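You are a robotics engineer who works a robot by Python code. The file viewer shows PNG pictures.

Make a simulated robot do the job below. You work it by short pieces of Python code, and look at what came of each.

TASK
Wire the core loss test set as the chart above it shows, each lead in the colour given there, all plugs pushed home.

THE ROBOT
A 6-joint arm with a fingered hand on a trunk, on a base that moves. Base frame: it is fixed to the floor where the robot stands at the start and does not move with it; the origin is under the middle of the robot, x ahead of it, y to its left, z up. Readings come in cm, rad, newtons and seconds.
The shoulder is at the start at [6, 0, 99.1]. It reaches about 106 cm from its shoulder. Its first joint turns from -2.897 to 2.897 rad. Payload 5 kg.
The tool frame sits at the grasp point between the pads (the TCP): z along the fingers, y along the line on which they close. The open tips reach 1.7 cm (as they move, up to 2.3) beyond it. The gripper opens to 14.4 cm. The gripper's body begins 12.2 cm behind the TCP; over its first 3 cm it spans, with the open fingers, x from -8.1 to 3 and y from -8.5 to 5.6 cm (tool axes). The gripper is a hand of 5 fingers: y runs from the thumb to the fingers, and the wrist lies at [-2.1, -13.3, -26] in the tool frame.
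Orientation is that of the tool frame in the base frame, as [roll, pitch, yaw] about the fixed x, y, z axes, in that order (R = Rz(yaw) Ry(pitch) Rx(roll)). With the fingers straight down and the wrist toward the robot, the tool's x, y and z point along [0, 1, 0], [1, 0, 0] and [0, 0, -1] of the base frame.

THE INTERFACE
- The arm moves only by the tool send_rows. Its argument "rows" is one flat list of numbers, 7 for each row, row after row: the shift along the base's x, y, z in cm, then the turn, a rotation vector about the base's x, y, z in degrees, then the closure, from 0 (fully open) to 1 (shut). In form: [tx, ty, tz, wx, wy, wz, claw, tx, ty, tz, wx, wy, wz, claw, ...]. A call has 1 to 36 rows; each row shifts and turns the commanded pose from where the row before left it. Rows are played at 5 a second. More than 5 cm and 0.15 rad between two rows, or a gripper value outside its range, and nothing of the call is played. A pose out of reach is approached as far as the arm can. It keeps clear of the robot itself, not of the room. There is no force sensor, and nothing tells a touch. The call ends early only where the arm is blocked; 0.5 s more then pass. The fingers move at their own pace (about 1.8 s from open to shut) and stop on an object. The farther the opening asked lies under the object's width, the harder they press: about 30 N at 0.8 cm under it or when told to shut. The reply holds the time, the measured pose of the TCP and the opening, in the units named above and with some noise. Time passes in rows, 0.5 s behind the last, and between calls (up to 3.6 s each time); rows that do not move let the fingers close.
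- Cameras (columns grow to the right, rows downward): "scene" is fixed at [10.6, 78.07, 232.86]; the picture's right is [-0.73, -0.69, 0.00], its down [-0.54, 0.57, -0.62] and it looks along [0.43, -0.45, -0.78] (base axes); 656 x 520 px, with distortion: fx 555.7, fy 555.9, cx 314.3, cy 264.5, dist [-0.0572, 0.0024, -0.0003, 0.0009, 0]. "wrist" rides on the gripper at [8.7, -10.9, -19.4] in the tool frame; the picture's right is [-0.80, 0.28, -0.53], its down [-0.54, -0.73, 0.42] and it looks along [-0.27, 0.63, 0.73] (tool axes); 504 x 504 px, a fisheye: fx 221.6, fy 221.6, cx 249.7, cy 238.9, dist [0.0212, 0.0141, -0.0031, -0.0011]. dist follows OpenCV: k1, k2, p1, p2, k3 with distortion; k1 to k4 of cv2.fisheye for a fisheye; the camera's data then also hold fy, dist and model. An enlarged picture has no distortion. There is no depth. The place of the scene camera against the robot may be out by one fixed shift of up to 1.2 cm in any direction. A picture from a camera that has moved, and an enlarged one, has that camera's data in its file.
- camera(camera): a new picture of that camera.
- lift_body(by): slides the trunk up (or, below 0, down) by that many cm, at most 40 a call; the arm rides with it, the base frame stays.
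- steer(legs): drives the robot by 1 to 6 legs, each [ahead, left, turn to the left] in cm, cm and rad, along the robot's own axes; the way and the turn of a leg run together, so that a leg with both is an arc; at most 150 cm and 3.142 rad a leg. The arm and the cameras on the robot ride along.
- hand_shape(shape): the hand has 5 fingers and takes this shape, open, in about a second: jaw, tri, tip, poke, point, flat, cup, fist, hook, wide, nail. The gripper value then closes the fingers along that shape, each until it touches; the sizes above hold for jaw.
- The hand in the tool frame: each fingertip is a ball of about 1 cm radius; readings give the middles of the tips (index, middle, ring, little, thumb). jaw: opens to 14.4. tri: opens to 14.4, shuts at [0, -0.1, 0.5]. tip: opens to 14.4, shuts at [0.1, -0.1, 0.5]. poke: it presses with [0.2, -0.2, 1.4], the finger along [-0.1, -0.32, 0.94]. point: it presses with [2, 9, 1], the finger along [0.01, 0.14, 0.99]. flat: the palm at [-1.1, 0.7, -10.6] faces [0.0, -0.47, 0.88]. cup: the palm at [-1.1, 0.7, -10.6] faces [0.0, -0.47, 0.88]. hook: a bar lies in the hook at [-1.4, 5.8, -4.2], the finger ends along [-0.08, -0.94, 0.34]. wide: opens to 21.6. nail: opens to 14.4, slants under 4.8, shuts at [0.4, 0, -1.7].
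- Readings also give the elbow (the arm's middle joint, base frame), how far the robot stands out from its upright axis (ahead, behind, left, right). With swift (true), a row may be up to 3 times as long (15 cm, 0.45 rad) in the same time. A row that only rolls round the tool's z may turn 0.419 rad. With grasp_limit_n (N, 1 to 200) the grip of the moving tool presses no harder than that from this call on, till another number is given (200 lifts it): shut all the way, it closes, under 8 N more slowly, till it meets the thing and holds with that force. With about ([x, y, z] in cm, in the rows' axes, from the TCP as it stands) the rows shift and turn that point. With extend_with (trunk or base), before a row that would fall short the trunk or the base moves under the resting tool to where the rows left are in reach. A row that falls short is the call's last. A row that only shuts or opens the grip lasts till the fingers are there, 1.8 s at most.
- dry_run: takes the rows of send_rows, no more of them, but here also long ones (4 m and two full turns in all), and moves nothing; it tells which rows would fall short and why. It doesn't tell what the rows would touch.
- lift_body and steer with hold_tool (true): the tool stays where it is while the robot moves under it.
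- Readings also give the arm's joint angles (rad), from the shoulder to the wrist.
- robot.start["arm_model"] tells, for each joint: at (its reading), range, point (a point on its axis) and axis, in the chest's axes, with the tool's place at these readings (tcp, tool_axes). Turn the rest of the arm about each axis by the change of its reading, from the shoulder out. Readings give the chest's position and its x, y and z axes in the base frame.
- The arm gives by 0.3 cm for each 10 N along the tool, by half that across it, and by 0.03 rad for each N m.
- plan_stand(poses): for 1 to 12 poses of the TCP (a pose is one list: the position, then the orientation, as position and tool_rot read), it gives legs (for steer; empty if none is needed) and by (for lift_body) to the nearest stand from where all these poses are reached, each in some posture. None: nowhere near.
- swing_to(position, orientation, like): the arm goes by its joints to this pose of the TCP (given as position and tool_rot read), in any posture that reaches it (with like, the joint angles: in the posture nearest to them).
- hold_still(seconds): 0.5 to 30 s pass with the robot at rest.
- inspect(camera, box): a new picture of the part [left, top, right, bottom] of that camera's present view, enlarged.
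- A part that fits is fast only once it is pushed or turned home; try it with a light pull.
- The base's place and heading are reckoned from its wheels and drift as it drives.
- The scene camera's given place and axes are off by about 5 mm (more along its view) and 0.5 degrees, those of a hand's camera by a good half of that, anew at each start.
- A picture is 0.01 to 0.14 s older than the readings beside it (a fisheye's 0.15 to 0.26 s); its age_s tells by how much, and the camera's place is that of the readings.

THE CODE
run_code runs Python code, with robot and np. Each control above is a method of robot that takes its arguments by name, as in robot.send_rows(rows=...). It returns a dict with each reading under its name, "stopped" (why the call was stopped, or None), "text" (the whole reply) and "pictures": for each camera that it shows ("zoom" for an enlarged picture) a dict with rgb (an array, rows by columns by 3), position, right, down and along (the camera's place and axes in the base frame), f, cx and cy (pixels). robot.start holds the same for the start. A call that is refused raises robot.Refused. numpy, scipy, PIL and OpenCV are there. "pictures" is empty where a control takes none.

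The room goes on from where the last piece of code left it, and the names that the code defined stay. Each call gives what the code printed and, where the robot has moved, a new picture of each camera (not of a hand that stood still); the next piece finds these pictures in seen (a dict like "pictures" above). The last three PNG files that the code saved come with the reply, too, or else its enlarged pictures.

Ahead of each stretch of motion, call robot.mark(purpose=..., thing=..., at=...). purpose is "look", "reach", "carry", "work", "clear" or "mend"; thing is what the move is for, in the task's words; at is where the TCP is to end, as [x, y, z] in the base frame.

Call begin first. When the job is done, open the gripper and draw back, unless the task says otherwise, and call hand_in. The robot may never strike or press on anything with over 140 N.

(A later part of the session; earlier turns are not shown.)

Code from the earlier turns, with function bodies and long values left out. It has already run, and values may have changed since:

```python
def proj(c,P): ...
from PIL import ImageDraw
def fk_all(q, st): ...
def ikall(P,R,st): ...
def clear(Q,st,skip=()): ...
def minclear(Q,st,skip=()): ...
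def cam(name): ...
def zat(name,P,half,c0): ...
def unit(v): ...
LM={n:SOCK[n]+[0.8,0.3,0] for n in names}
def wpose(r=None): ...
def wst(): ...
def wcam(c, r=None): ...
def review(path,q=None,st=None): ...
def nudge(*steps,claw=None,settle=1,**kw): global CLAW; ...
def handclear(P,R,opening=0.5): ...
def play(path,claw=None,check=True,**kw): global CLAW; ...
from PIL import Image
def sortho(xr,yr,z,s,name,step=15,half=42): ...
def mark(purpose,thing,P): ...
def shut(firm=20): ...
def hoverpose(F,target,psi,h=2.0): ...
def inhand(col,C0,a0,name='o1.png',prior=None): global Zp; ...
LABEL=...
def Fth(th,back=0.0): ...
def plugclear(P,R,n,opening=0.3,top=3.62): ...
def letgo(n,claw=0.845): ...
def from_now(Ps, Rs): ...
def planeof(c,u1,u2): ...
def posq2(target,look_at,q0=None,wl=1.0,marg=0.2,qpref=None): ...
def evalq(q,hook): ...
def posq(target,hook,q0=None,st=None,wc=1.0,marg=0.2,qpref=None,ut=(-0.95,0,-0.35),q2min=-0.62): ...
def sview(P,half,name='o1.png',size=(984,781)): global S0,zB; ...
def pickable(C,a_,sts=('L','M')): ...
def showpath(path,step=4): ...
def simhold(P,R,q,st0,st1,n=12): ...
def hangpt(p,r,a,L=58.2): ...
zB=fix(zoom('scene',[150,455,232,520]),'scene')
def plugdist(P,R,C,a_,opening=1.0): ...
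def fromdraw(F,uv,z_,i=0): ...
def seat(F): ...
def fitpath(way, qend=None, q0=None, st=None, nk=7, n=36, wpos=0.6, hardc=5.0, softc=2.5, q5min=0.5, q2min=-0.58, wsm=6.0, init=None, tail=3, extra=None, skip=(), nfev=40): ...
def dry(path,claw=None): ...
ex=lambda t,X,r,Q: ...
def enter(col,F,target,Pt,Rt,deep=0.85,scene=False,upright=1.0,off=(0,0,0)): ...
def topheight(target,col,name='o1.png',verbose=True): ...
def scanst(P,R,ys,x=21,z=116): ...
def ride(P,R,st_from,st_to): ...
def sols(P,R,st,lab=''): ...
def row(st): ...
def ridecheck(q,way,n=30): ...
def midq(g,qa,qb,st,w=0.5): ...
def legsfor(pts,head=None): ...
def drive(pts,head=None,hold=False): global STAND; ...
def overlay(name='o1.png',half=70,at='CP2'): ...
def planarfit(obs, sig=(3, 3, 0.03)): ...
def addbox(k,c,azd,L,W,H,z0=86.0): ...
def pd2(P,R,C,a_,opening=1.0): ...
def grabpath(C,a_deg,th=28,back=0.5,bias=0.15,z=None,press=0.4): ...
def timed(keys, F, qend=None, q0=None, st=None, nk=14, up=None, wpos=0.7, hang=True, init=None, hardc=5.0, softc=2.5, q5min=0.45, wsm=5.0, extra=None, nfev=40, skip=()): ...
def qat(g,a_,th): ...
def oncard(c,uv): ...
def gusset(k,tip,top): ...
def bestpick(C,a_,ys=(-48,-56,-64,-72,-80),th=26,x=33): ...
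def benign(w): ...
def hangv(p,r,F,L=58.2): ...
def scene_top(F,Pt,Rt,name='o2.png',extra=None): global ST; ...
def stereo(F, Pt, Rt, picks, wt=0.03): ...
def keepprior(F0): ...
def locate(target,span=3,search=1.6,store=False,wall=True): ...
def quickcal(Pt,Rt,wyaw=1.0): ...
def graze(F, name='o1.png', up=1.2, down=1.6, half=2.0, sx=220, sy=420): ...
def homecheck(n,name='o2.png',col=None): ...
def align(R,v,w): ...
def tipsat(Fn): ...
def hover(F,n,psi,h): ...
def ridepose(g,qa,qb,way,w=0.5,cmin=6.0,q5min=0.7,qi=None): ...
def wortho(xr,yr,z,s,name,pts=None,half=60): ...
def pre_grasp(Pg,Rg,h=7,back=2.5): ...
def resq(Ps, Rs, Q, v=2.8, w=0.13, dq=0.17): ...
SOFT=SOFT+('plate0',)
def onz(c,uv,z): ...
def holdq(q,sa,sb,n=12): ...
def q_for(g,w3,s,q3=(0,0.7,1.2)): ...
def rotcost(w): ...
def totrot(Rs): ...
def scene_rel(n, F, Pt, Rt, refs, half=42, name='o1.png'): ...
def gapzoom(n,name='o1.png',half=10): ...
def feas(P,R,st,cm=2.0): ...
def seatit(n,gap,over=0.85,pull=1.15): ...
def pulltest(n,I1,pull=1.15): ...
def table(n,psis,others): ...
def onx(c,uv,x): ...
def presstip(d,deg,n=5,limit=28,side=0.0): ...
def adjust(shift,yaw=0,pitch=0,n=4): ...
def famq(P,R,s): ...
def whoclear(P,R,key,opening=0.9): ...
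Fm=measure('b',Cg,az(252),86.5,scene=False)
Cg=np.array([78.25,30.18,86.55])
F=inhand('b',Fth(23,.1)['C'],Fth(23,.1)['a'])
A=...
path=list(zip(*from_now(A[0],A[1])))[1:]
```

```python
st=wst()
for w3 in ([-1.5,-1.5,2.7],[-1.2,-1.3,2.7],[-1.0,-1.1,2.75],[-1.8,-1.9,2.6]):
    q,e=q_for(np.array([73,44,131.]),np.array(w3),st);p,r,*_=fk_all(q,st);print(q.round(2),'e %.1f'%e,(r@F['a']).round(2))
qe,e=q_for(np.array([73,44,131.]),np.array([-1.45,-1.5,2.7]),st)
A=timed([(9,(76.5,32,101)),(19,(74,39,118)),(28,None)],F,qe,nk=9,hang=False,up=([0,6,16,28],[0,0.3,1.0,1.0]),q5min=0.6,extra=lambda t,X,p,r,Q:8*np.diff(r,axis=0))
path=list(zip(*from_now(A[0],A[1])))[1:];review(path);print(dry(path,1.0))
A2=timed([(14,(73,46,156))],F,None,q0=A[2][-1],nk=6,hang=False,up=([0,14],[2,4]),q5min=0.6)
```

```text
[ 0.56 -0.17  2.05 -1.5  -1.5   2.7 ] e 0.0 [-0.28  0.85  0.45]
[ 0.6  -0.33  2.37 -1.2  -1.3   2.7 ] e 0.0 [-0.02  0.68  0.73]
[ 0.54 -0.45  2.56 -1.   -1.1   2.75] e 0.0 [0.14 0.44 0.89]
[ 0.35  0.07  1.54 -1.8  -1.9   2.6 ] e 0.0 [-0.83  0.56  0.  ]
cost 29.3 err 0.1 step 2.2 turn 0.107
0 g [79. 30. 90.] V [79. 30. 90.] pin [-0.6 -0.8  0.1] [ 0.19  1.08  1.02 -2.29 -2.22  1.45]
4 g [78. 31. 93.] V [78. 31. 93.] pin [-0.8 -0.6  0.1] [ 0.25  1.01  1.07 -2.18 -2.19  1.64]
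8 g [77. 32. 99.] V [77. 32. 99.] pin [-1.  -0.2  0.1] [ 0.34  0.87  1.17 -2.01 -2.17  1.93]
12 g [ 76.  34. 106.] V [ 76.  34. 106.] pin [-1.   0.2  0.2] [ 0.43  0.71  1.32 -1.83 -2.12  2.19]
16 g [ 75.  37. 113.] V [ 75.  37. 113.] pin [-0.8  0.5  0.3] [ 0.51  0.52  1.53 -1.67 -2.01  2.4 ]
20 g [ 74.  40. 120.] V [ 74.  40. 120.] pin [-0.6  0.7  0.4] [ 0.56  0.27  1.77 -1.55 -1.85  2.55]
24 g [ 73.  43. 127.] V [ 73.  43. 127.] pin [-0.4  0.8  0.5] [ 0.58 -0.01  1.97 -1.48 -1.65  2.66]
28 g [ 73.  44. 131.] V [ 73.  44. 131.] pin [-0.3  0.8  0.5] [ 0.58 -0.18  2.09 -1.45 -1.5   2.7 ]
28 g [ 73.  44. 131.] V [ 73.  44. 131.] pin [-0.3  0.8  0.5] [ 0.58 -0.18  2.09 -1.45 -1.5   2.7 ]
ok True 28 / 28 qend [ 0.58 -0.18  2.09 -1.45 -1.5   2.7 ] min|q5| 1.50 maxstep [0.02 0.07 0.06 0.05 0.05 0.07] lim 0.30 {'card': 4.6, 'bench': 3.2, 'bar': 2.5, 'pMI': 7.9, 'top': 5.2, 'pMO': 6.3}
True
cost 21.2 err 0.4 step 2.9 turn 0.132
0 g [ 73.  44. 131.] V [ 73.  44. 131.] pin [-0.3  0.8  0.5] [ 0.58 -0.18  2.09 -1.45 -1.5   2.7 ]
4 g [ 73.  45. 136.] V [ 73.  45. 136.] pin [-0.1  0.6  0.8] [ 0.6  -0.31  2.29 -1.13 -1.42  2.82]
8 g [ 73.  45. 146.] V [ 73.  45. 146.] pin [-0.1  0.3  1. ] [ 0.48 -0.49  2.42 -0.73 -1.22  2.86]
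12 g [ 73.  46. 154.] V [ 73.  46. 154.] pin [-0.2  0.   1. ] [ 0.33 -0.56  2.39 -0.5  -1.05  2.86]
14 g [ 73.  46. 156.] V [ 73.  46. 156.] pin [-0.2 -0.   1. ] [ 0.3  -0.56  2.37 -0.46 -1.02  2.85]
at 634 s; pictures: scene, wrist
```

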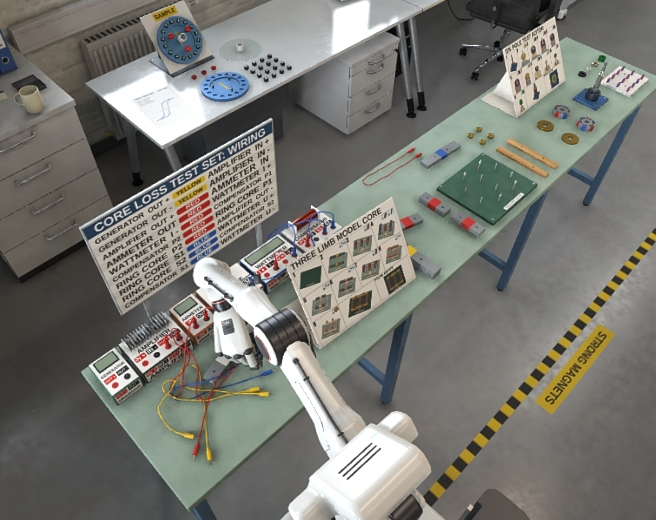

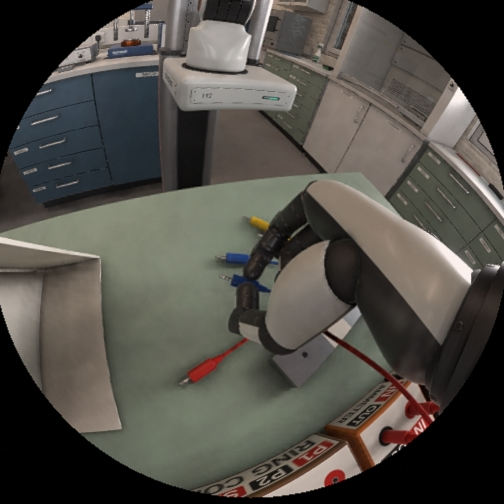

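```python
play(path,1.0)
F=inhand('b',F['C'],F['a']);seat(F);sview([82,45,92],95,'o2.png')
```

```text
t 640.1 stop None pos [71.54, 49.04, 129.77] rot [2.83, -0.847, 1.938] w 0.45 tips [0.48, 1.13, -1.57] [0.36, -1.48, -1.8] q [ 0.58 -0.18  2.08 -1.45 -1.51  2.71] st [ 19.84  44.15 116.14   0.06]
  err [-0.25  0.12 -0.01] [2. 6. 3.] rows 28
C [ 0.61 -0.2  -0.94] a [0.9  0.04 0.44] theta 26.4 tip [ 3.07 -0.09  0.28] rms 0.50 {'side': 32, 'rel': 9, 'pin': 16, 'tip': 1, 'front': 18, 'frontp': 6, 'rear': 1, 'rearin': 3} [-0.26  1.42  2.18  0.28]
tips along/perp (index, thumb) [-0.34, 0.5, -0.66, 0.66]
at 640 s; pictures: scene, wrist, o1.png, o2.png
```

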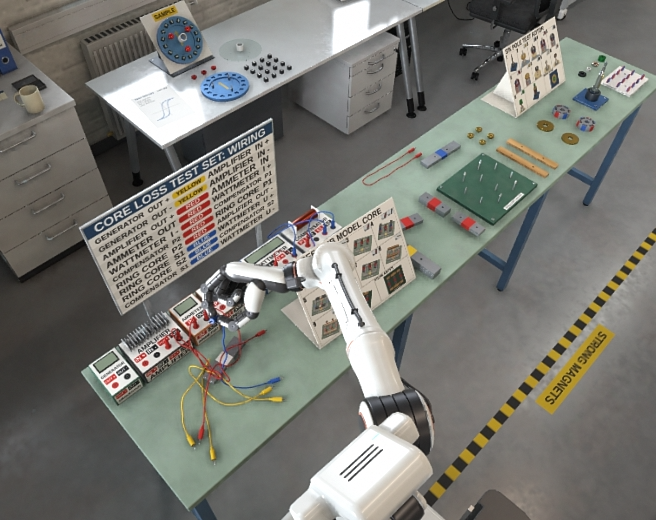

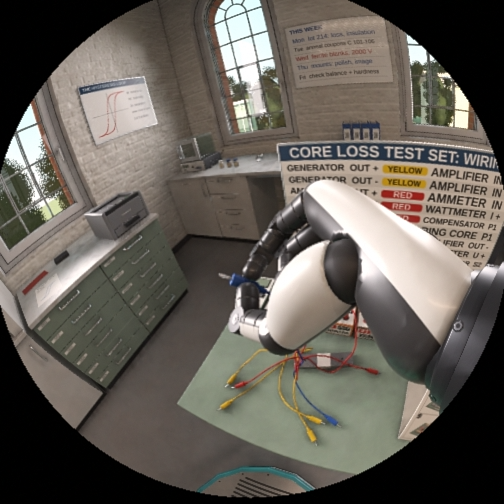

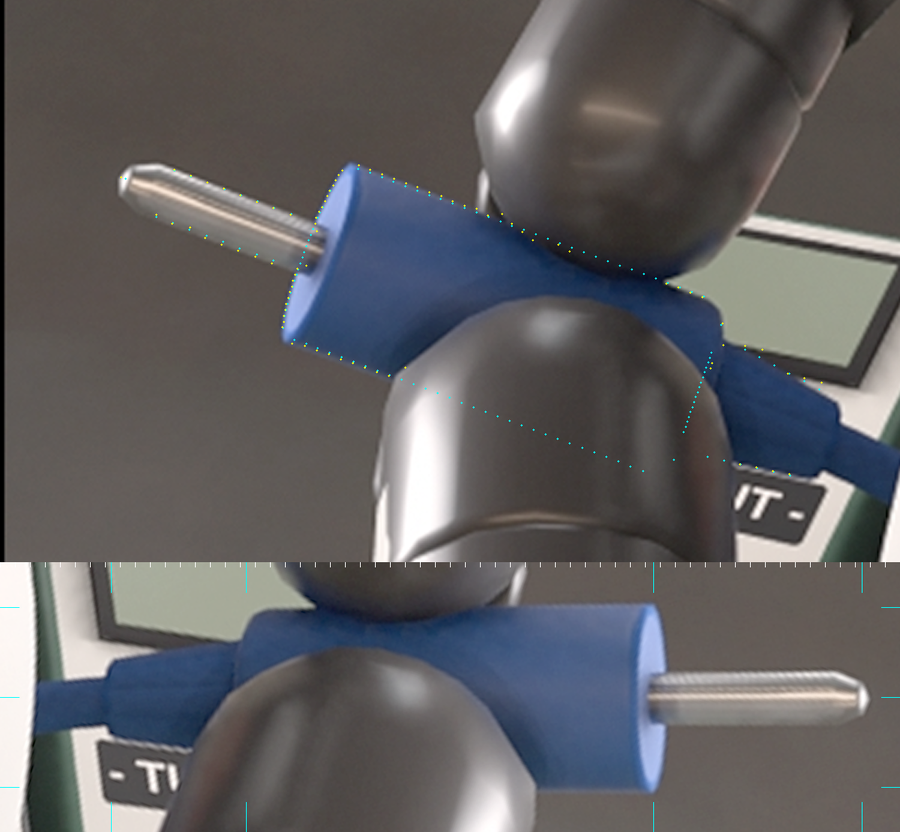

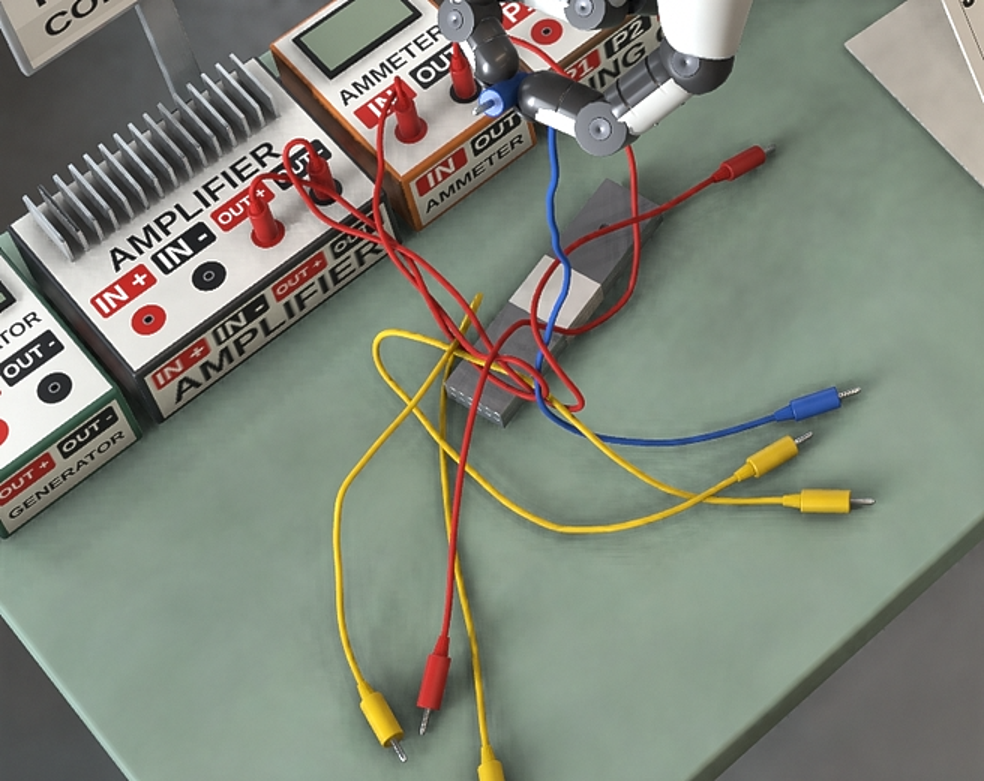

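```python
sview([81,45,94],42,'o2.png')
Wf=wcam(cam('wrist'));cw=wcam(zat('wrist',np.array([80,43,90.]),60,Wf));Image.fromarray(cw['rgb']).resize((1008,1008),Image.LANCZOS).save('o3.png')
Fx=inhand('b',F['C'],Fth(8)['a'],None,lambda C,a:[(C[1]+0.15)/0.1]);seat(Fx)
```

```text
C [ 0.63 -0.23 -1.  ] a [0.9  0.04 0.44] theta 26.3 tip [ 3.09 -0.12  0.22] rms 0.52 {'side': 30, 'rel': 10, 'pin': 16, 'tip': 1, 'front': 18, 'frontp': 6, 'rear': 1, 'rearin': 3} [-2.05  0.93  2.12  0.17]
tips along/perp (index, thumb) [-0.33, 0.45, -0.65, 0.6]
at 640 s; pictures: o2.png, o3.png
```

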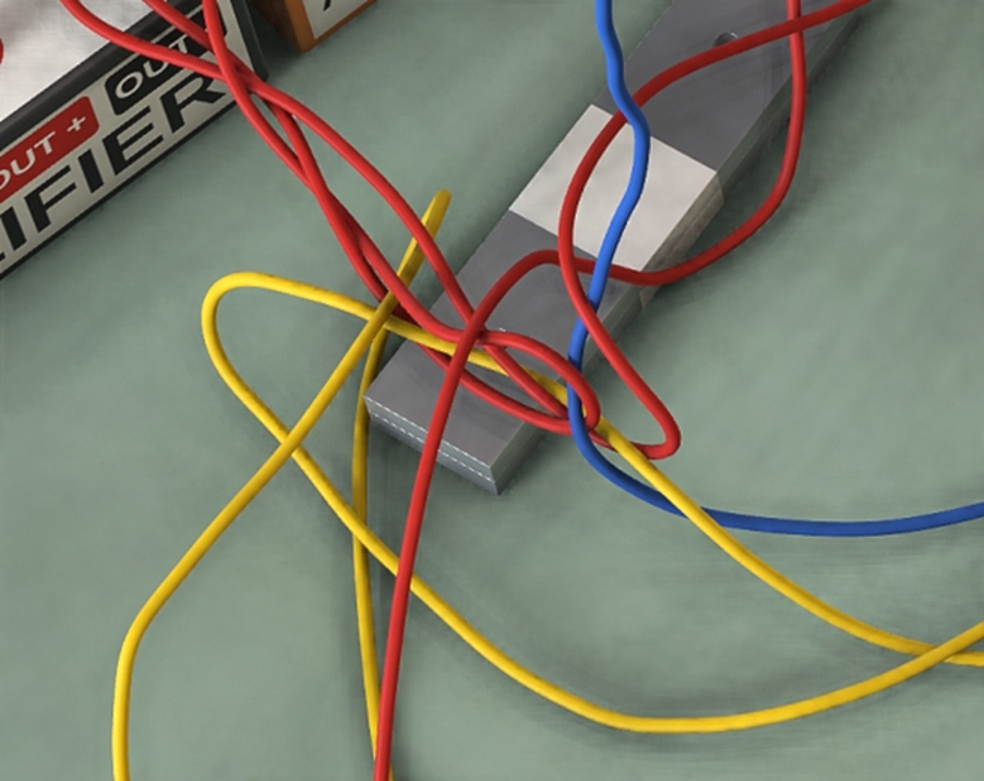

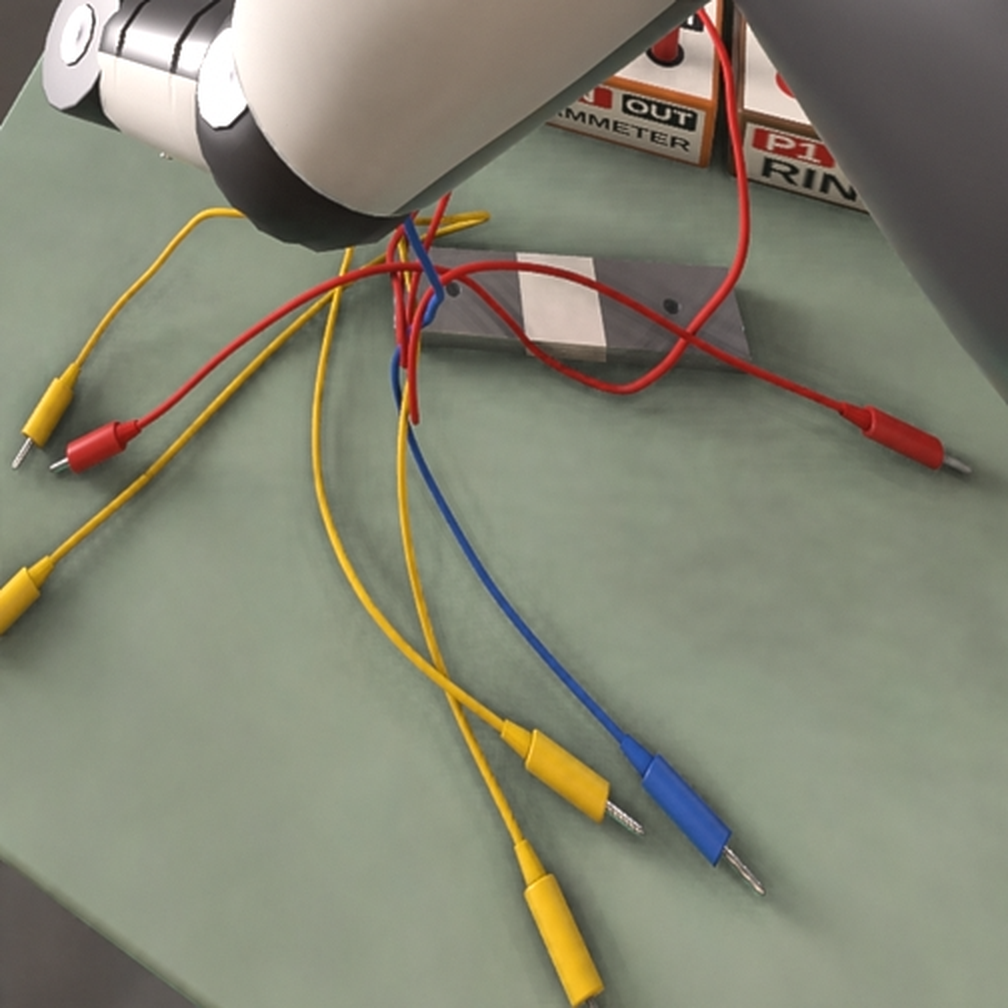

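```python
F=dict(F,a=unit(np.array([0.973,-0.087,0.212])),C=np.array([0.6,-0.18,-0.92]));F['tip']=F['C']+2.746*F['a']
Fp=Fth(36,0.1)
A2=timed([(10,(75,45,139)),(20,(77,45,151))],Fp,None,nk=7,hang=False,up=([0,8,20],[1,3,5]),q5min=0.6,extra=lambda t,X,p,r,Q:10*np.maximum(0,Q[:,0]-0.45)*np.clip(t/10,0,1))
path=list(zip(*from_now(A2[0],A2[1])))[1:];review(path);print(dry(path,1.0))
```

```text
cost 22.7 err 0.5 step 1.7 turn 0.132
0 g [ 73.  44. 131.] V [ 73.  44. 131.] pin [-0.1  1.   0.2] [ 0.58 -0.18  2.08 -1.45 -1.51  2.71]
4 g [ 73.  45. 132.] V [ 73.  45. 132.] pin [0.  0.8 0.6] [ 0.61 -0.17  2.27 -1.09 -1.57  2.79]
8 g [ 75.  45. 136.] V [ 75.  45. 136.] pin [0.1 0.5 0.9] [ 0.53 -0.16  2.42 -0.63 -1.64  2.86]
12 g [ 76.  45. 142.] V [ 76.  45. 142.] pin [0.  0.2 1. ] [ 0.39 -0.19  2.45 -0.32 -1.6   2.88]
16 g [ 77.  45. 148.] V [ 77.  45. 148.] pin [-0.   0.1  1. ] [ 0.29 -0.26  2.42 -0.16 -1.47  2.86]
20 g [ 77.  45. 151.] V [ 77.  45. 151.] pin [-0.  0.  1.] [ 0.24 -0.3   2.39 -0.11 -1.38  2.85]
20 g [ 77.  45. 151.] V [ 77.  45. 151.] pin [-0.  0.  1.] [ 0.24 -0.3   2.39 -0.11 -1.38  2.85]
ok True 20 / 20 qend [ 0.24 -0.3   2.39 -0.11 -1.38  2.85] min|q5| 1.38 maxstep [0.04 0.02 0.05 0.12 0.03 0.02] lim 0.12 {}
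True
at 640 s; pictures: scene, wrist
```

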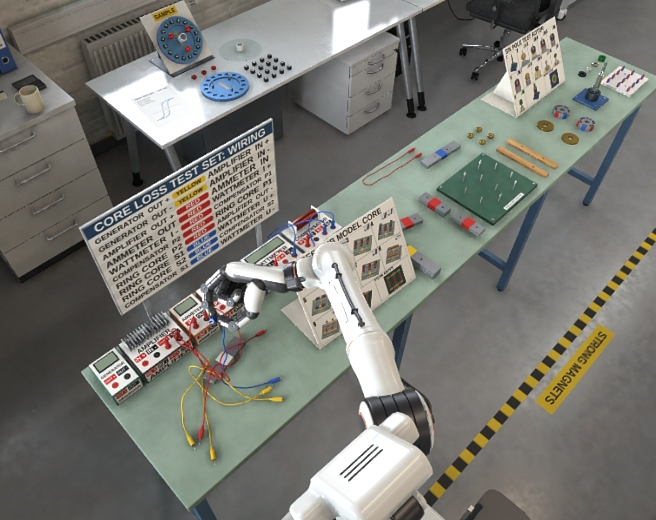

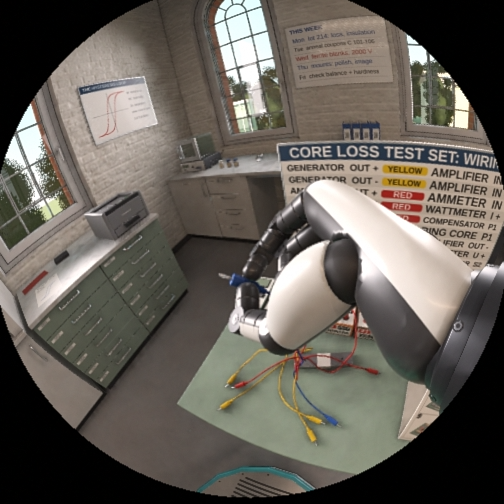

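```python
play(path,1.0)
Fx=inhand('b',F['C'],Fth(18)['a']);seat(Fx);sview([81,45,96],70,'o2.png')
```

```text
t 644.6 stop None pos [76.25, 50.53, 151.79] rot [0.071, -0.93, -2.11] w 0.39 tips [0.48, 1.13, -1.57] [0.37, -1.42, -1.83] q [ 0.24 -0.3   2.39 -0.11 -1.38  2.85] st [ 19.81  44.18 116.14   0.06]
  err [ 0.01  0.08 -0.04] [-4.  0. -4.] rows 20
C [ 0.59 -0.17 -0.85] a [0.95 0.01 0.31] theta 17.9 tip [ 3.2  -0.15 -0.  ] rms 0.48 {'side': 12, 'rel': 6, 'pin': 16, 'tip': 1, 'front': 13, 'frontp': 11, 'rear': 1, 'rearin': 4} [9.11 5.39 0.77 0.27]
tips along/perp (index, thumb) [-0.32, 0.65, -0.52, 0.87]
at 645 s; pictures: scene, wrist, o1.png, o2.png
```

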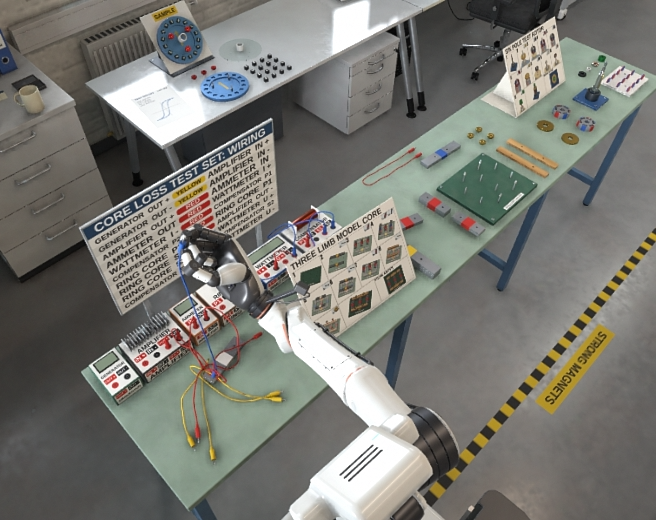

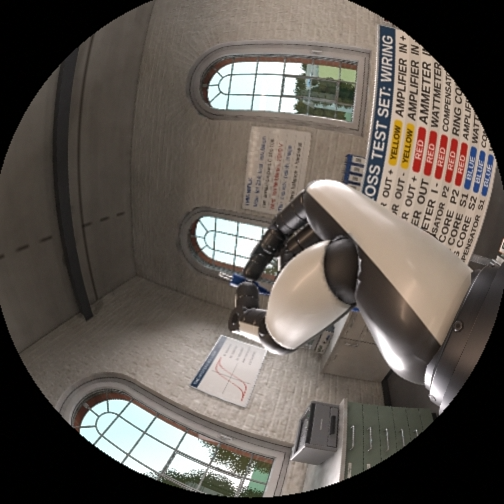

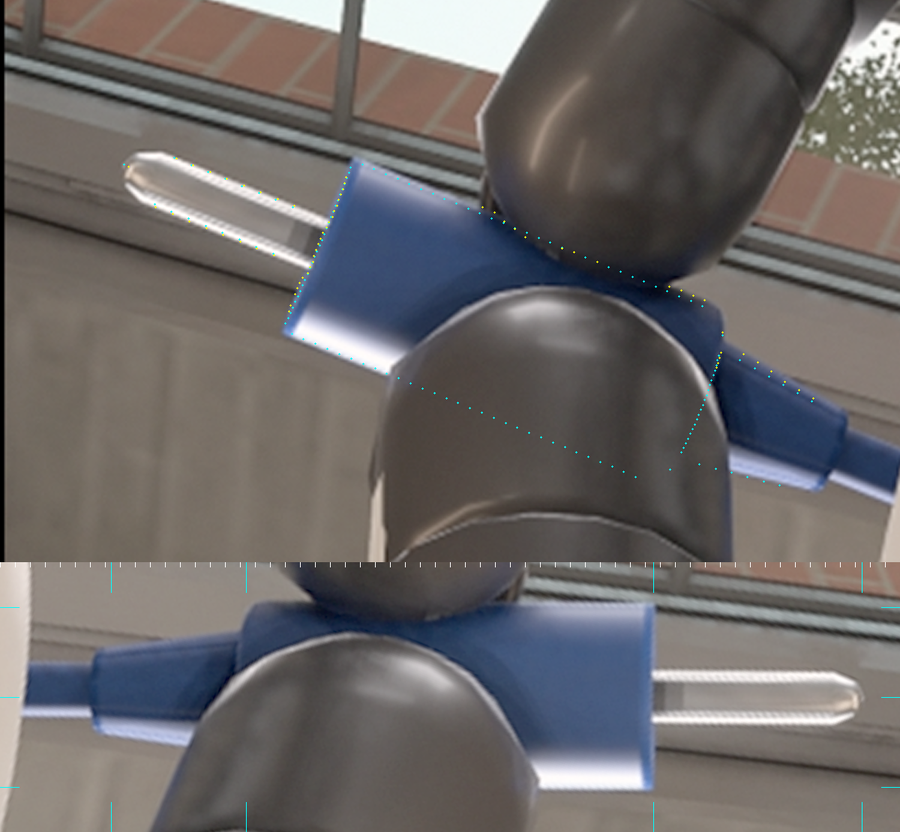

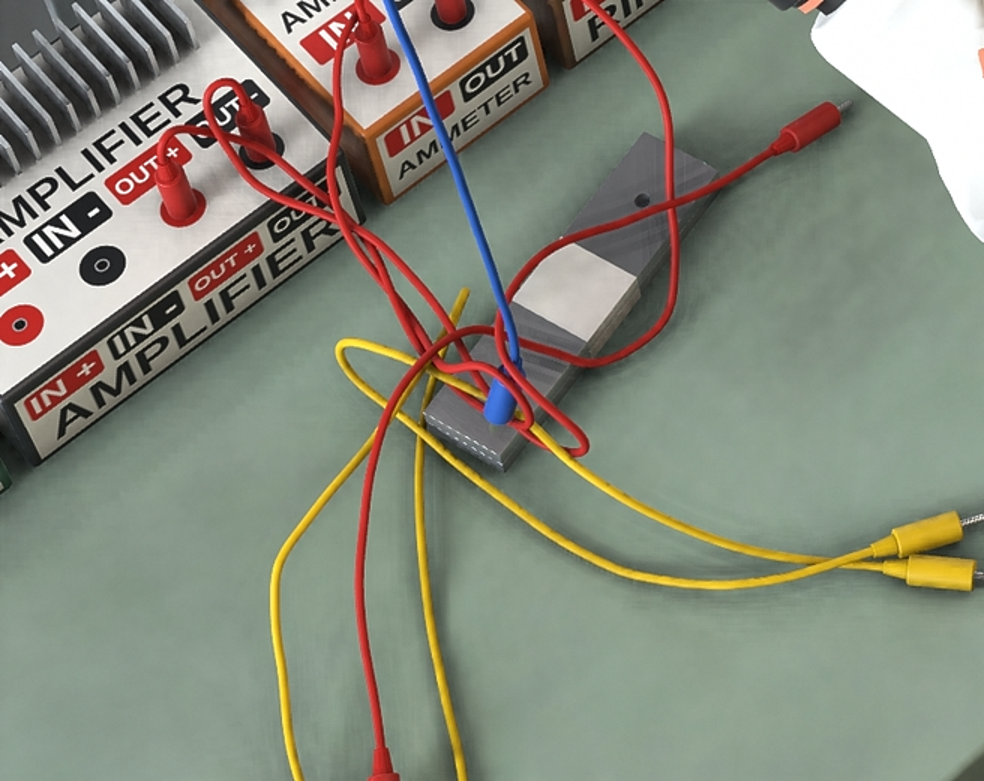

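```python
X=onz(zB,np.array([503,390])/1.5,95);print(X);sview(X,27,'o1.png',size=(1312,1042))
```

```text
[81.18 44.73 95.  ]
at 645 s; pictures: o1.png
```

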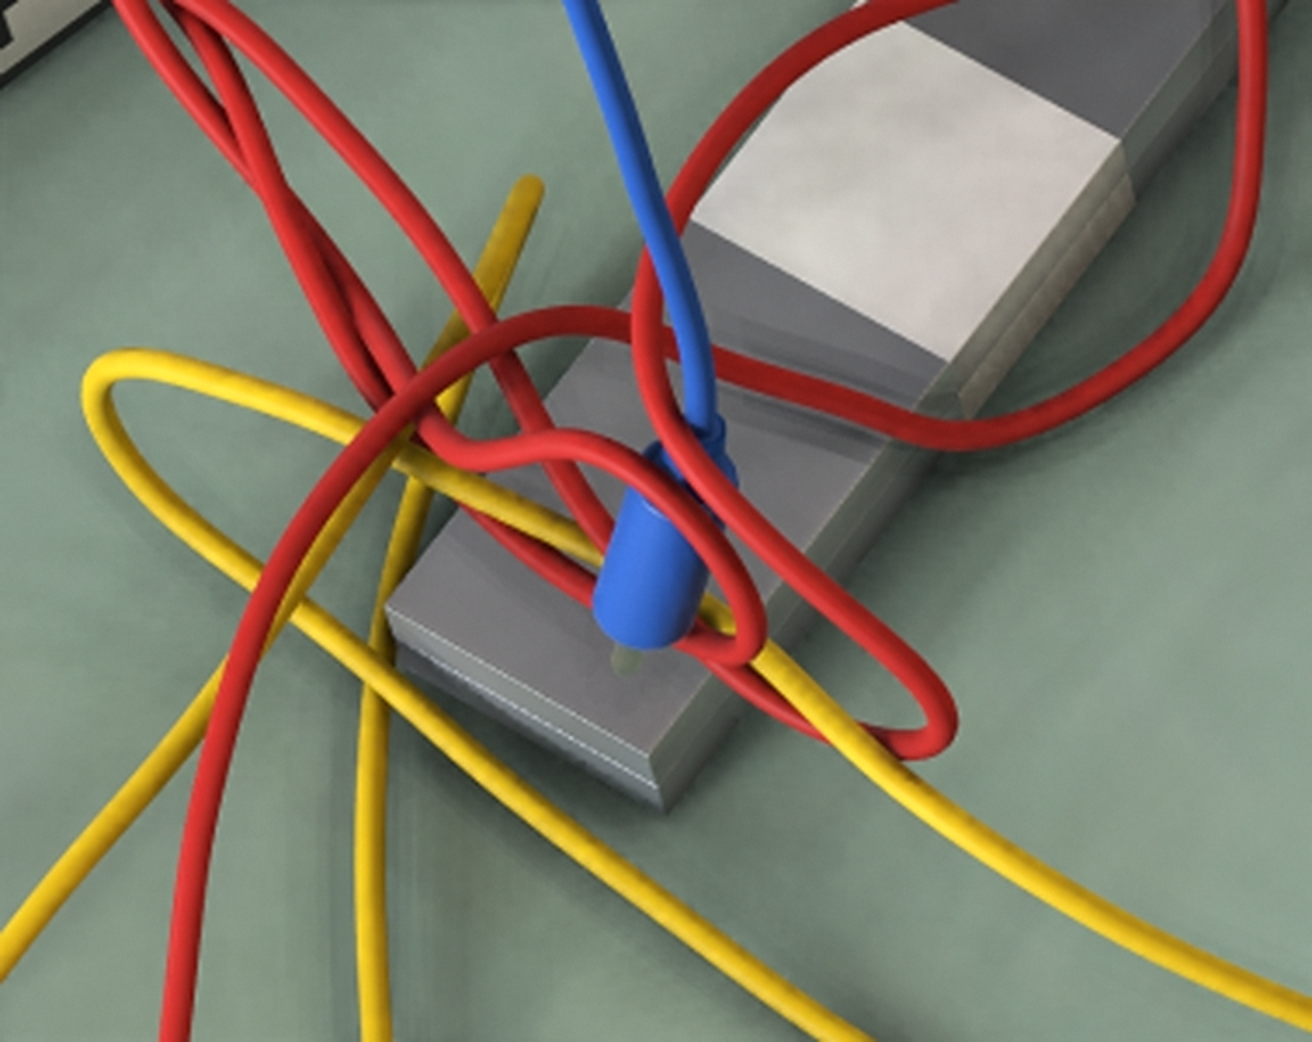

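```python
A3=timed([(12,(79,38,161))],Fth(37,0.1),None,nk=6,hang=False,up=([0,12],[5,5]),q5min=0.6)
path=list(zip(*from_now(A3[0],A3[1])))[1:];review(path);assert dry(path,1.0);play(path,1.0)
Fx=inhand('b',Fx['C'],Fx['a']);seat(Fx);sview([81,42,98],70,'o2.png')
```

```text
cost 0.7 err 0.1 step 1.5 turn 0.019
0 g [ 77.  45. 151.] V [ 77.  45. 151.] pin [-0.  0.  1.] [ 0.24 -0.3   2.39 -0.11 -1.38  2.85]
4 g [ 78.  43. 154.] V [ 78.  43. 154.] pin [-0.  0.  1.] [ 0.26 -0.32  2.34 -0.14 -1.28  2.85]
8 g [ 78.  40. 158.] V [ 78.  40. 158.] pin [-0. -0.  1.] [ 0.31 -0.34  2.24 -0.18 -1.14  2.85]
12 g [ 79.  38. 161.] V [ 79.  38. 161.] pin [-0. -0.  1.] [ 0.33 -0.34  2.18 -0.21 -1.07  2.85]
12 g [ 79.  38. 161.] V [ 79.  38. 161.] pin [-0. -0.  1.] [ 0.33 -0.34  2.18 -0.21 -1.07  2.85]
ok True 12 / 12 qend [ 0.33 -0.34  2.18 -0.21 -1.07  2.85] min|q5| 1.07 maxstep [0.01 0.01 0.03 0.01 0.04 0.  ] lim 0.15 {}
t 647.7 stop None pos [78.92, 43.14, 161.78] rot [0.023, -0.898, -2.221] w 0.32 tips [0.48, 1.0, -1.58] [0.33, -1.54, -1.83] q [ 0.34 -0.34  2.17 -0.22 -1.06  2.86] st [ 19.82  44.17 116.14   0.06]
  err [-0.01 -0.3  -0.1 ] [2. 4. 1.] rows 12
C [ 0.55 -0.21 -0.8 ] a [ 0.94 -0.07  0.32] theta 18.7 tip [ 3.14 -0.4   0.08] rms 0.58 {'side': 13, 'rel': 10, 'pin': 8, 'tip': 1, 'front': 11, 'frontp': 11, 'rear': 1, 'rearin': 5} [ 4.73 -5.33 -0.38  0.09]
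tips along/perp (index, thumb) [-0.4, 0.72, -0.44, 0.91]
at 651 s; pictures: scene, wrist, o1.png, o2.png
```

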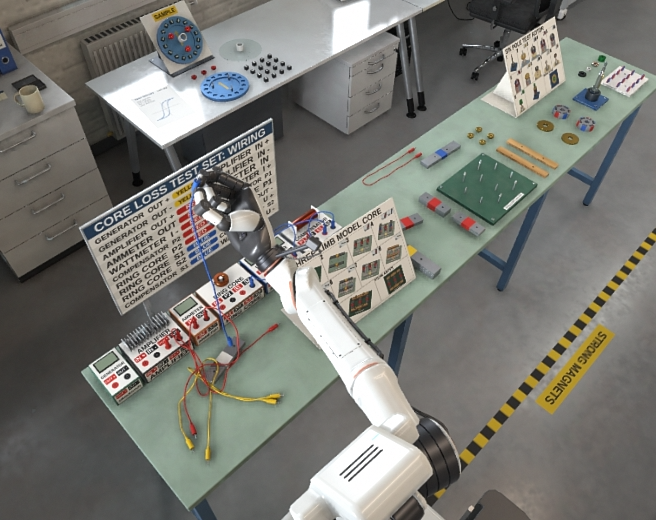

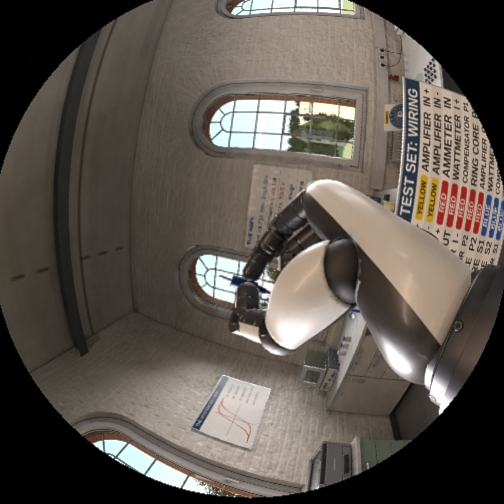

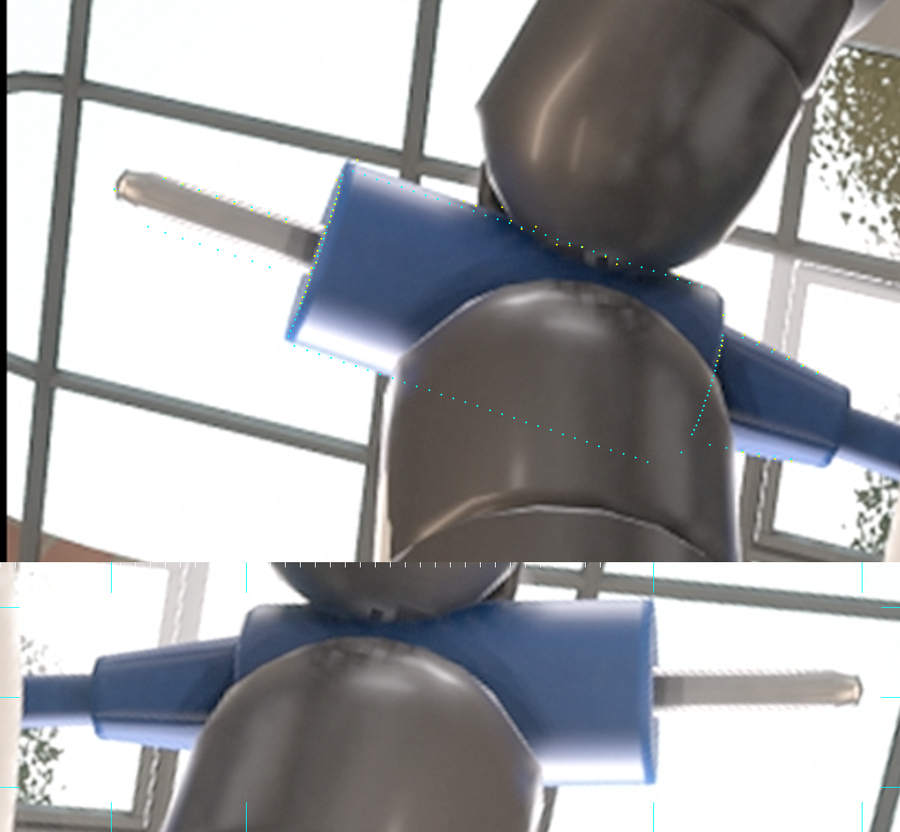

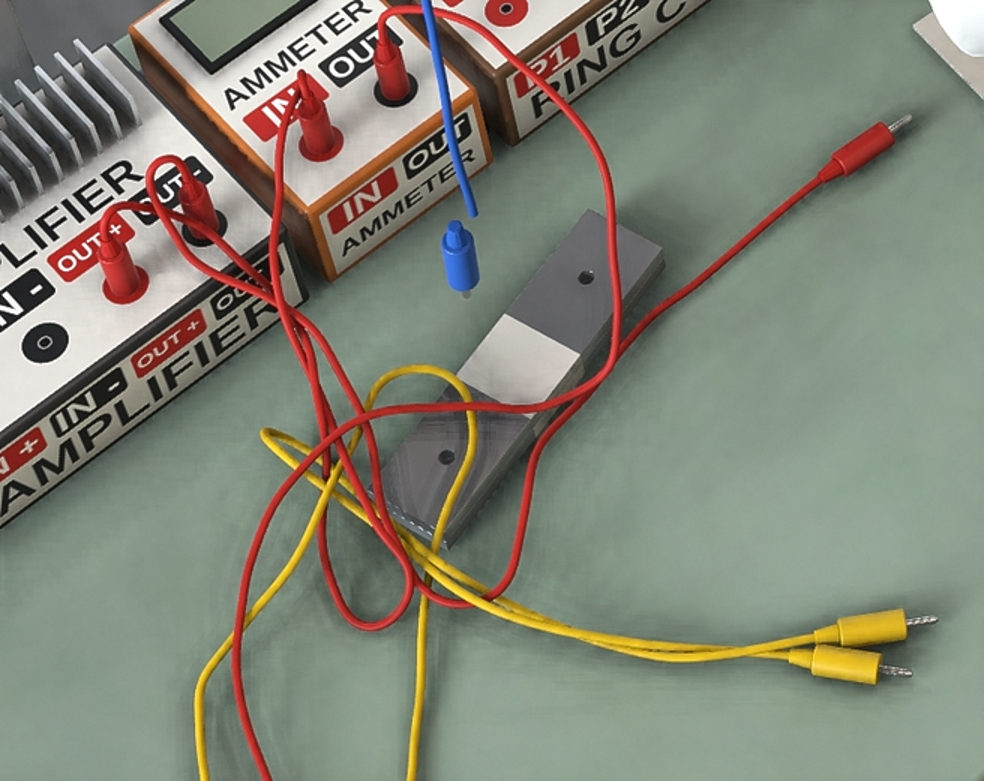

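```python
F=Fx;sortho((58,100),(10,74),86.3,16,'o1.png')
for psi in (100,105,110,115,120,130):
    P,R=hoverpose(F,'RS1',psi,-1.55);o,pl=handclear(P,R,0.3);print(psi,{k:round(float(v),1) for k,v in o.items() if v<4 and k[0]!='p'},{k:round(float(plugclear(P,R,k)[0]),2) for k in ('MO','MI','RS2')},famq(P,R,st))
```

```text
100 {'boxes': 0.6, 'bench': 2.7, 'bar': 0.6, 'toroid': 0.7} {'MO': 1.08, 'MI': 4.44, 'RS2': 3.14} [([1.11, -1.12, -1.39], 0.81, 8.0)]
105 {'boxes': 0.6, 'bench': 2.7, 'bar': 0.9, 'toroid': 1.3} {'MO': 1.76, 'MI': 4.95, 'RS2': 3.01} [([0.95, -1.1, -1.32], 0.75, 8.4)]
110 {'boxes': 0.6, 'bench': 2.7, 'bar': 2.0, 'toroid': 1.9} {'MO': 2.57, 'MI': 5.59, 'RS2': 2.88} [([0.79, -1.08, -1.25], 0.71, 8.8)]
115 {'boxes': 0.6, 'bench': 2.7, 'bar': 3.4, 'toroid': 2.4} {'MO': 2.78, 'MI': 6.33, 'RS2': 2.74} [([0.62, -1.08, -1.17], 0.67, 9.1)]
120 {'boxes': 0.6, 'bench': 2.7, 'toroid': 2.8} {'MO': 2.93, 'MI': 6.81, 'RS2': 2.6} [([0.46, -1.08, -1.1], 0.64, 9.5)]
130 {'boxes': 0.6, 'bench': 2.7, 'toroid': 3.5} {'MO': 3.73, 'MI': 7.42, 'RS2': 2.3} [([0.13, -1.09, -0.95], 0.62, 6.6)]
at 658 s; pictures: o1.png
```

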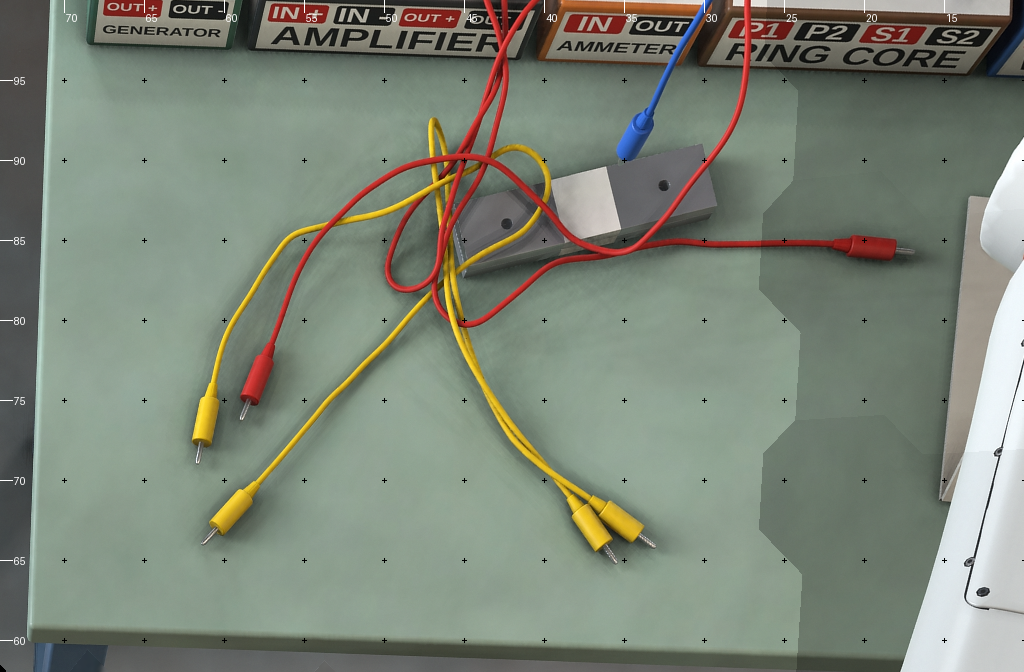

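```python
st=wst();Ph,Rh=hover(F,'RS1',116,3.0);qe=[q for q in ikall(Ph,Rh,st) if q[4]<0][0];print(qe)
Fp=dict(F,a=Fth(30)['a'])
B_=timed([(8,(74.5,43,98)),(16,(70.5,48,90.5))],Fp,None,nk=7,up=([0,16],[3,2]),q5min=0.6)
C_=timed([(4,(71,47.5,87)),(10,(75.5,43,80)),(19,(85,33.5,67)),(27,(92,25,57)),(34,None)],F,qe,q0=B_[2][-1],nk=11,q5min=0.55,wpos=0.5,softc=3.5,extra=lambda t,X,p,r,Q:6*np.diff(r,axis=0))
print(minclear(C_[2],st,SOFT),{k:round(float(v.min()),1) for k,v in clear(C_[2],st).items() if v.min()<6})
print([(r_@np.array([-np.sin(.33),0,np.cos(.33)]))[2].round(1) for r_ in C_[1][::4]])
```

```text
[ 0.18  0.69  1.93  0.58 -1.   -1.21]
cost 3.2 err 0.7 step 1.8 turn 0.043
0 g [ 79.  38. 161.] V [ 79.  39. 101.] pin [-0.1 -0.1  1. ] [ 0.34 -0.34  2.17 -0.22 -1.06  2.86]
4 g [ 77.  39. 160.] V [ 78.  40. 101.] pin [-0.1 -0.   1. ] [ 0.34 -0.39  2.22 -0.27 -1.07  2.85]
8 g [ 74.  42. 158.] V [74. 43. 98.] pin [-0.1  0.1  1. ] [ 0.35 -0.48  2.33 -0.36 -1.12  2.85]
12 g [ 72.  46. 153.] V [72. 46. 93.] pin [-0.1  0.2  1. ] [ 0.38 -0.54  2.42 -0.48 -1.23  2.86]
16 g [ 71.  48. 151.] V [71. 48. 91.] pin [-0.1  0.3  1. ] [ 0.4  -0.54  2.44 -0.57 -1.29  2.88]
16 g [ 71.  48. 151.] V [71. 48. 91.] pin [-0.1  0.3  1. ] [ 0.4  -0.54  2.44 -0.57 -1.29  2.88]
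cost 19.9 err 0.6 step 2.6 turn 0.104
0 g [ 71.  48. 151.] V [72. 49. 91.] pin [-0.2  0.2  1. ] [ 0.4  -0.54  2.44 -0.57 -1.29  2.88]
4 g [ 70.  48. 147.] V [72. 48. 87.] pin [-0.3  0.5  0.9] [ 0.48 -0.52  2.43 -0.71 -1.35  2.69]
8 g [ 72.  47. 141.] V [74. 45. 82.] pin [-0.3  0.8  0.6] [ 0.52 -0.46  2.42 -0.81 -1.35  2.31]
12 g [ 76.  44. 135.] V [78. 41. 77.] pin [-0.2  0.9  0.3] [ 0.5  -0.35  2.42 -0.78 -1.26  1.78]
16 g [ 81.  41. 127.] V [82. 37. 71.] pin [-0.1  1.  -0.1] [ 0.44 -0.2   2.42 -0.63 -1.15  1.16]
20 g [ 86.  37. 120.] V [86. 33. 66.] pin [ 0.1  0.9 -0.4] [ 0.35 -0.01  2.39 -0.37 -1.05  0.51]
24 g [ 91.  33. 113.] V [90. 29. 61.] pin [ 0.2  0.7 -0.7] [ 0.25  0.2   2.29 -0.03 -0.99 -0.14]
28 g [ 95.  27. 105.] V [93. 24. 56.] pin [ 0.1  0.3 -0.9] [ 0.19  0.43  2.13  0.3  -0.97 -0.71]
32 g [97. 22. 99.] V [94. 19. 51.] pin [ 0.   0.1 -1. ] [ 0.18  0.64  1.97  0.54 -0.99 -1.12]
34 g [98. 21. 98.] V [94. 18. 51.] pin [ 0.  0. -1.] [ 0.18  0.69  1.93  0.58 -1.   -1.21]
('chart', 8.2) {'boxes': 5.0, 'toroid': 4.8, 'pRS2': 2.6, 'pMO': 3.2}
[np.float64(-0.0), np.float64(-0.3), np.float64(-0.5), np.float64(-0.6), np.float64(-0.6), np.float64(-0.5), np.float64(-0.4), np.float64(-0.2), np.float64(-0.0)]
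at 658 s; pictures: none, as the robot has not moved
```

```python
nn=np.array([-np.sin(.33),0,np.cos(.33)])
C_=timed([(4,(71,47.5,87)),(10,(75.5,43,80)),(19,(85,33.5,67)),(27,(92,25,57)),(34,None)],F,qe,q0=B_[2][-1],nk=11,q5min=0.55,wpos=0.5,softc=3.5,extra=lambda t,X,p,r,Q:np.r_[(6*np.diff(r,axis=0)).ravel(),4*np.maximum(0,0.05-(r@nn)[:,2])*np.clip((30-t)/8,0,1),10*np.maximum(0,Q[:,0]-0.5)*np.clip(-0.25-Q[:,1],0,0.2)*5])
print(minclear(C_[2],st,SOFT),{k:round(float(v.min()),1) for k,v in clear(C_[2],st).items() if v.min()<6})
print([float((r_@nn)[2].round(1)) for r_ in C_[1][::4]])
```

```text
cost 31.8 err 1.0 step 2.7 turn 0.130
0 g [ 71.  48. 151.] V [72. 49. 91.] pin [-0.2  0.2  1. ] [ 0.4  -0.54  2.44 -0.57 -1.29  2.88]
4 g [ 70.  48. 147.] V [72. 48. 88.] pin [-0.4  0.3  0.9] [ 0.47 -0.39  2.44 -0.46 -1.63  2.68]
8 g [ 71.  46. 141.] V [74. 45. 83.] pin [-0.6  0.6  0.5] [ 0.51 -0.15  2.43 -0.24 -2.03  2.26]
12 g [ 75.  44. 134.] V [78. 41. 77.] pin [-0.4  0.9  0.2] [ 0.49  0.06  2.42 -0.04 -2.23  1.72]
16 g [ 81.  41. 127.] V [82. 37. 71.] pin [-0.1  1.  -0.2] [ 0.44  0.23  2.41  0.08 -2.23  1.1 ]
20 g [ 87.  37. 119.] V [86. 33. 66.] pin [ 0.3  0.8 -0.5] [ 0.36  0.36  2.37  0.17 -2.03  0.46]
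24 g [ 92.  33. 112.] V [90. 29. 61.] pin [ 0.4  0.5 -0.8] [ 0.25  0.45  2.29  0.28 -1.71 -0.16]
28 g [ 96.  27. 105.] V [93. 24. 56.] pin [ 0.3  0.2 -0.9] [ 0.18  0.56  2.13  0.42 -1.34 -0.7 ]
32 g [98. 22. 99.] V [94. 19. 52.] pin [ 0.1  0.  -1. ] [ 0.18  0.67  1.97  0.55 -1.06 -1.11]
34 g [98. 21. 98.] V [94. 18. 51.] pin [ 0.  0. -1.] [ 0.18  0.69  1.93  0.58 -1.   -1.21]
('chart', 8.2) {'boxes': 5.0, 'toroid': 4.8, 'pRS2': 2.6, 'pMO': 3.2}
[-0.0, -0.1, -0.2, -0.1, -0.1, -0.0, 0.0, 0.0, 0.0]
at 658 s; pictures: none, as the robot has not moved
```

```python
path=list(zip(*from_now(B_[0],B_[1])))[1:];review(path);assert dry(path,1.0)
mark('carry','blue lead to '+LABEL['RS1'],Ph);play(path+[path[-1]],1.0)
def showtip(half=55):
    P,R=wpose();V=hangv(P[None],R[None],F)[0];sview(V,half,'o2.png');I=Image.open('o2.png');D=ImageDraw.Draw(I)
    for X in (V,[V[0],V[1],86]):
        u=(proj(zB,np.array(X))+.5)*1.5;D.ellipse([u[0]-4,u[1]-4,u[0]+4,u[1]+4],outline='lime')
    I.save('o2.png');print(V)
showtip();Fx=inhand('b',F['C'],F['a']);seat(Fx)
```

```text
ok True 16 / 16 qend [ 0.4  -0.54  2.44 -0.57 -1.29  2.88] min|q5| 1.07 maxstep [0.01 0.02 0.03 0.03 0.03 0.01] lim 0.12 {}
t 661.5 stop None pos [69.79, 53.54, 151.14] rot [0.628, -1.203, -2.595] w 0.35 tips [0.48, 1.02, -1.54] [0.35, -1.46, -1.74] q [ 0.39 -0.54  2.44 -0.56 -1.29  2.88] st [ 19.78  44.1  116.15   0.06]
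  err [0.07 0.09 0.15] [ 0. -5.  2.] rows 17
[71.6  48.66 90.95]
C [ 0.58 -0.16 -0.79] a [ 0.95 -0.01  0.32] theta 18.5 tip [ 3.19 -0.18  0.08] rms 0.22 {'side': 10, 'rel': 10, 'pin': 16, 'tip': 1, 'front': 11, 'frontp': 11, 'rear': 1, 'rearin': 5} [5.07 6.33 0.62 0.03]
tips along/perp (index, thumb) [-0.34, 0.68, -0.51, 0.82]
at 662 s; pictures: scene, wrist, o2.png, o1.png
```

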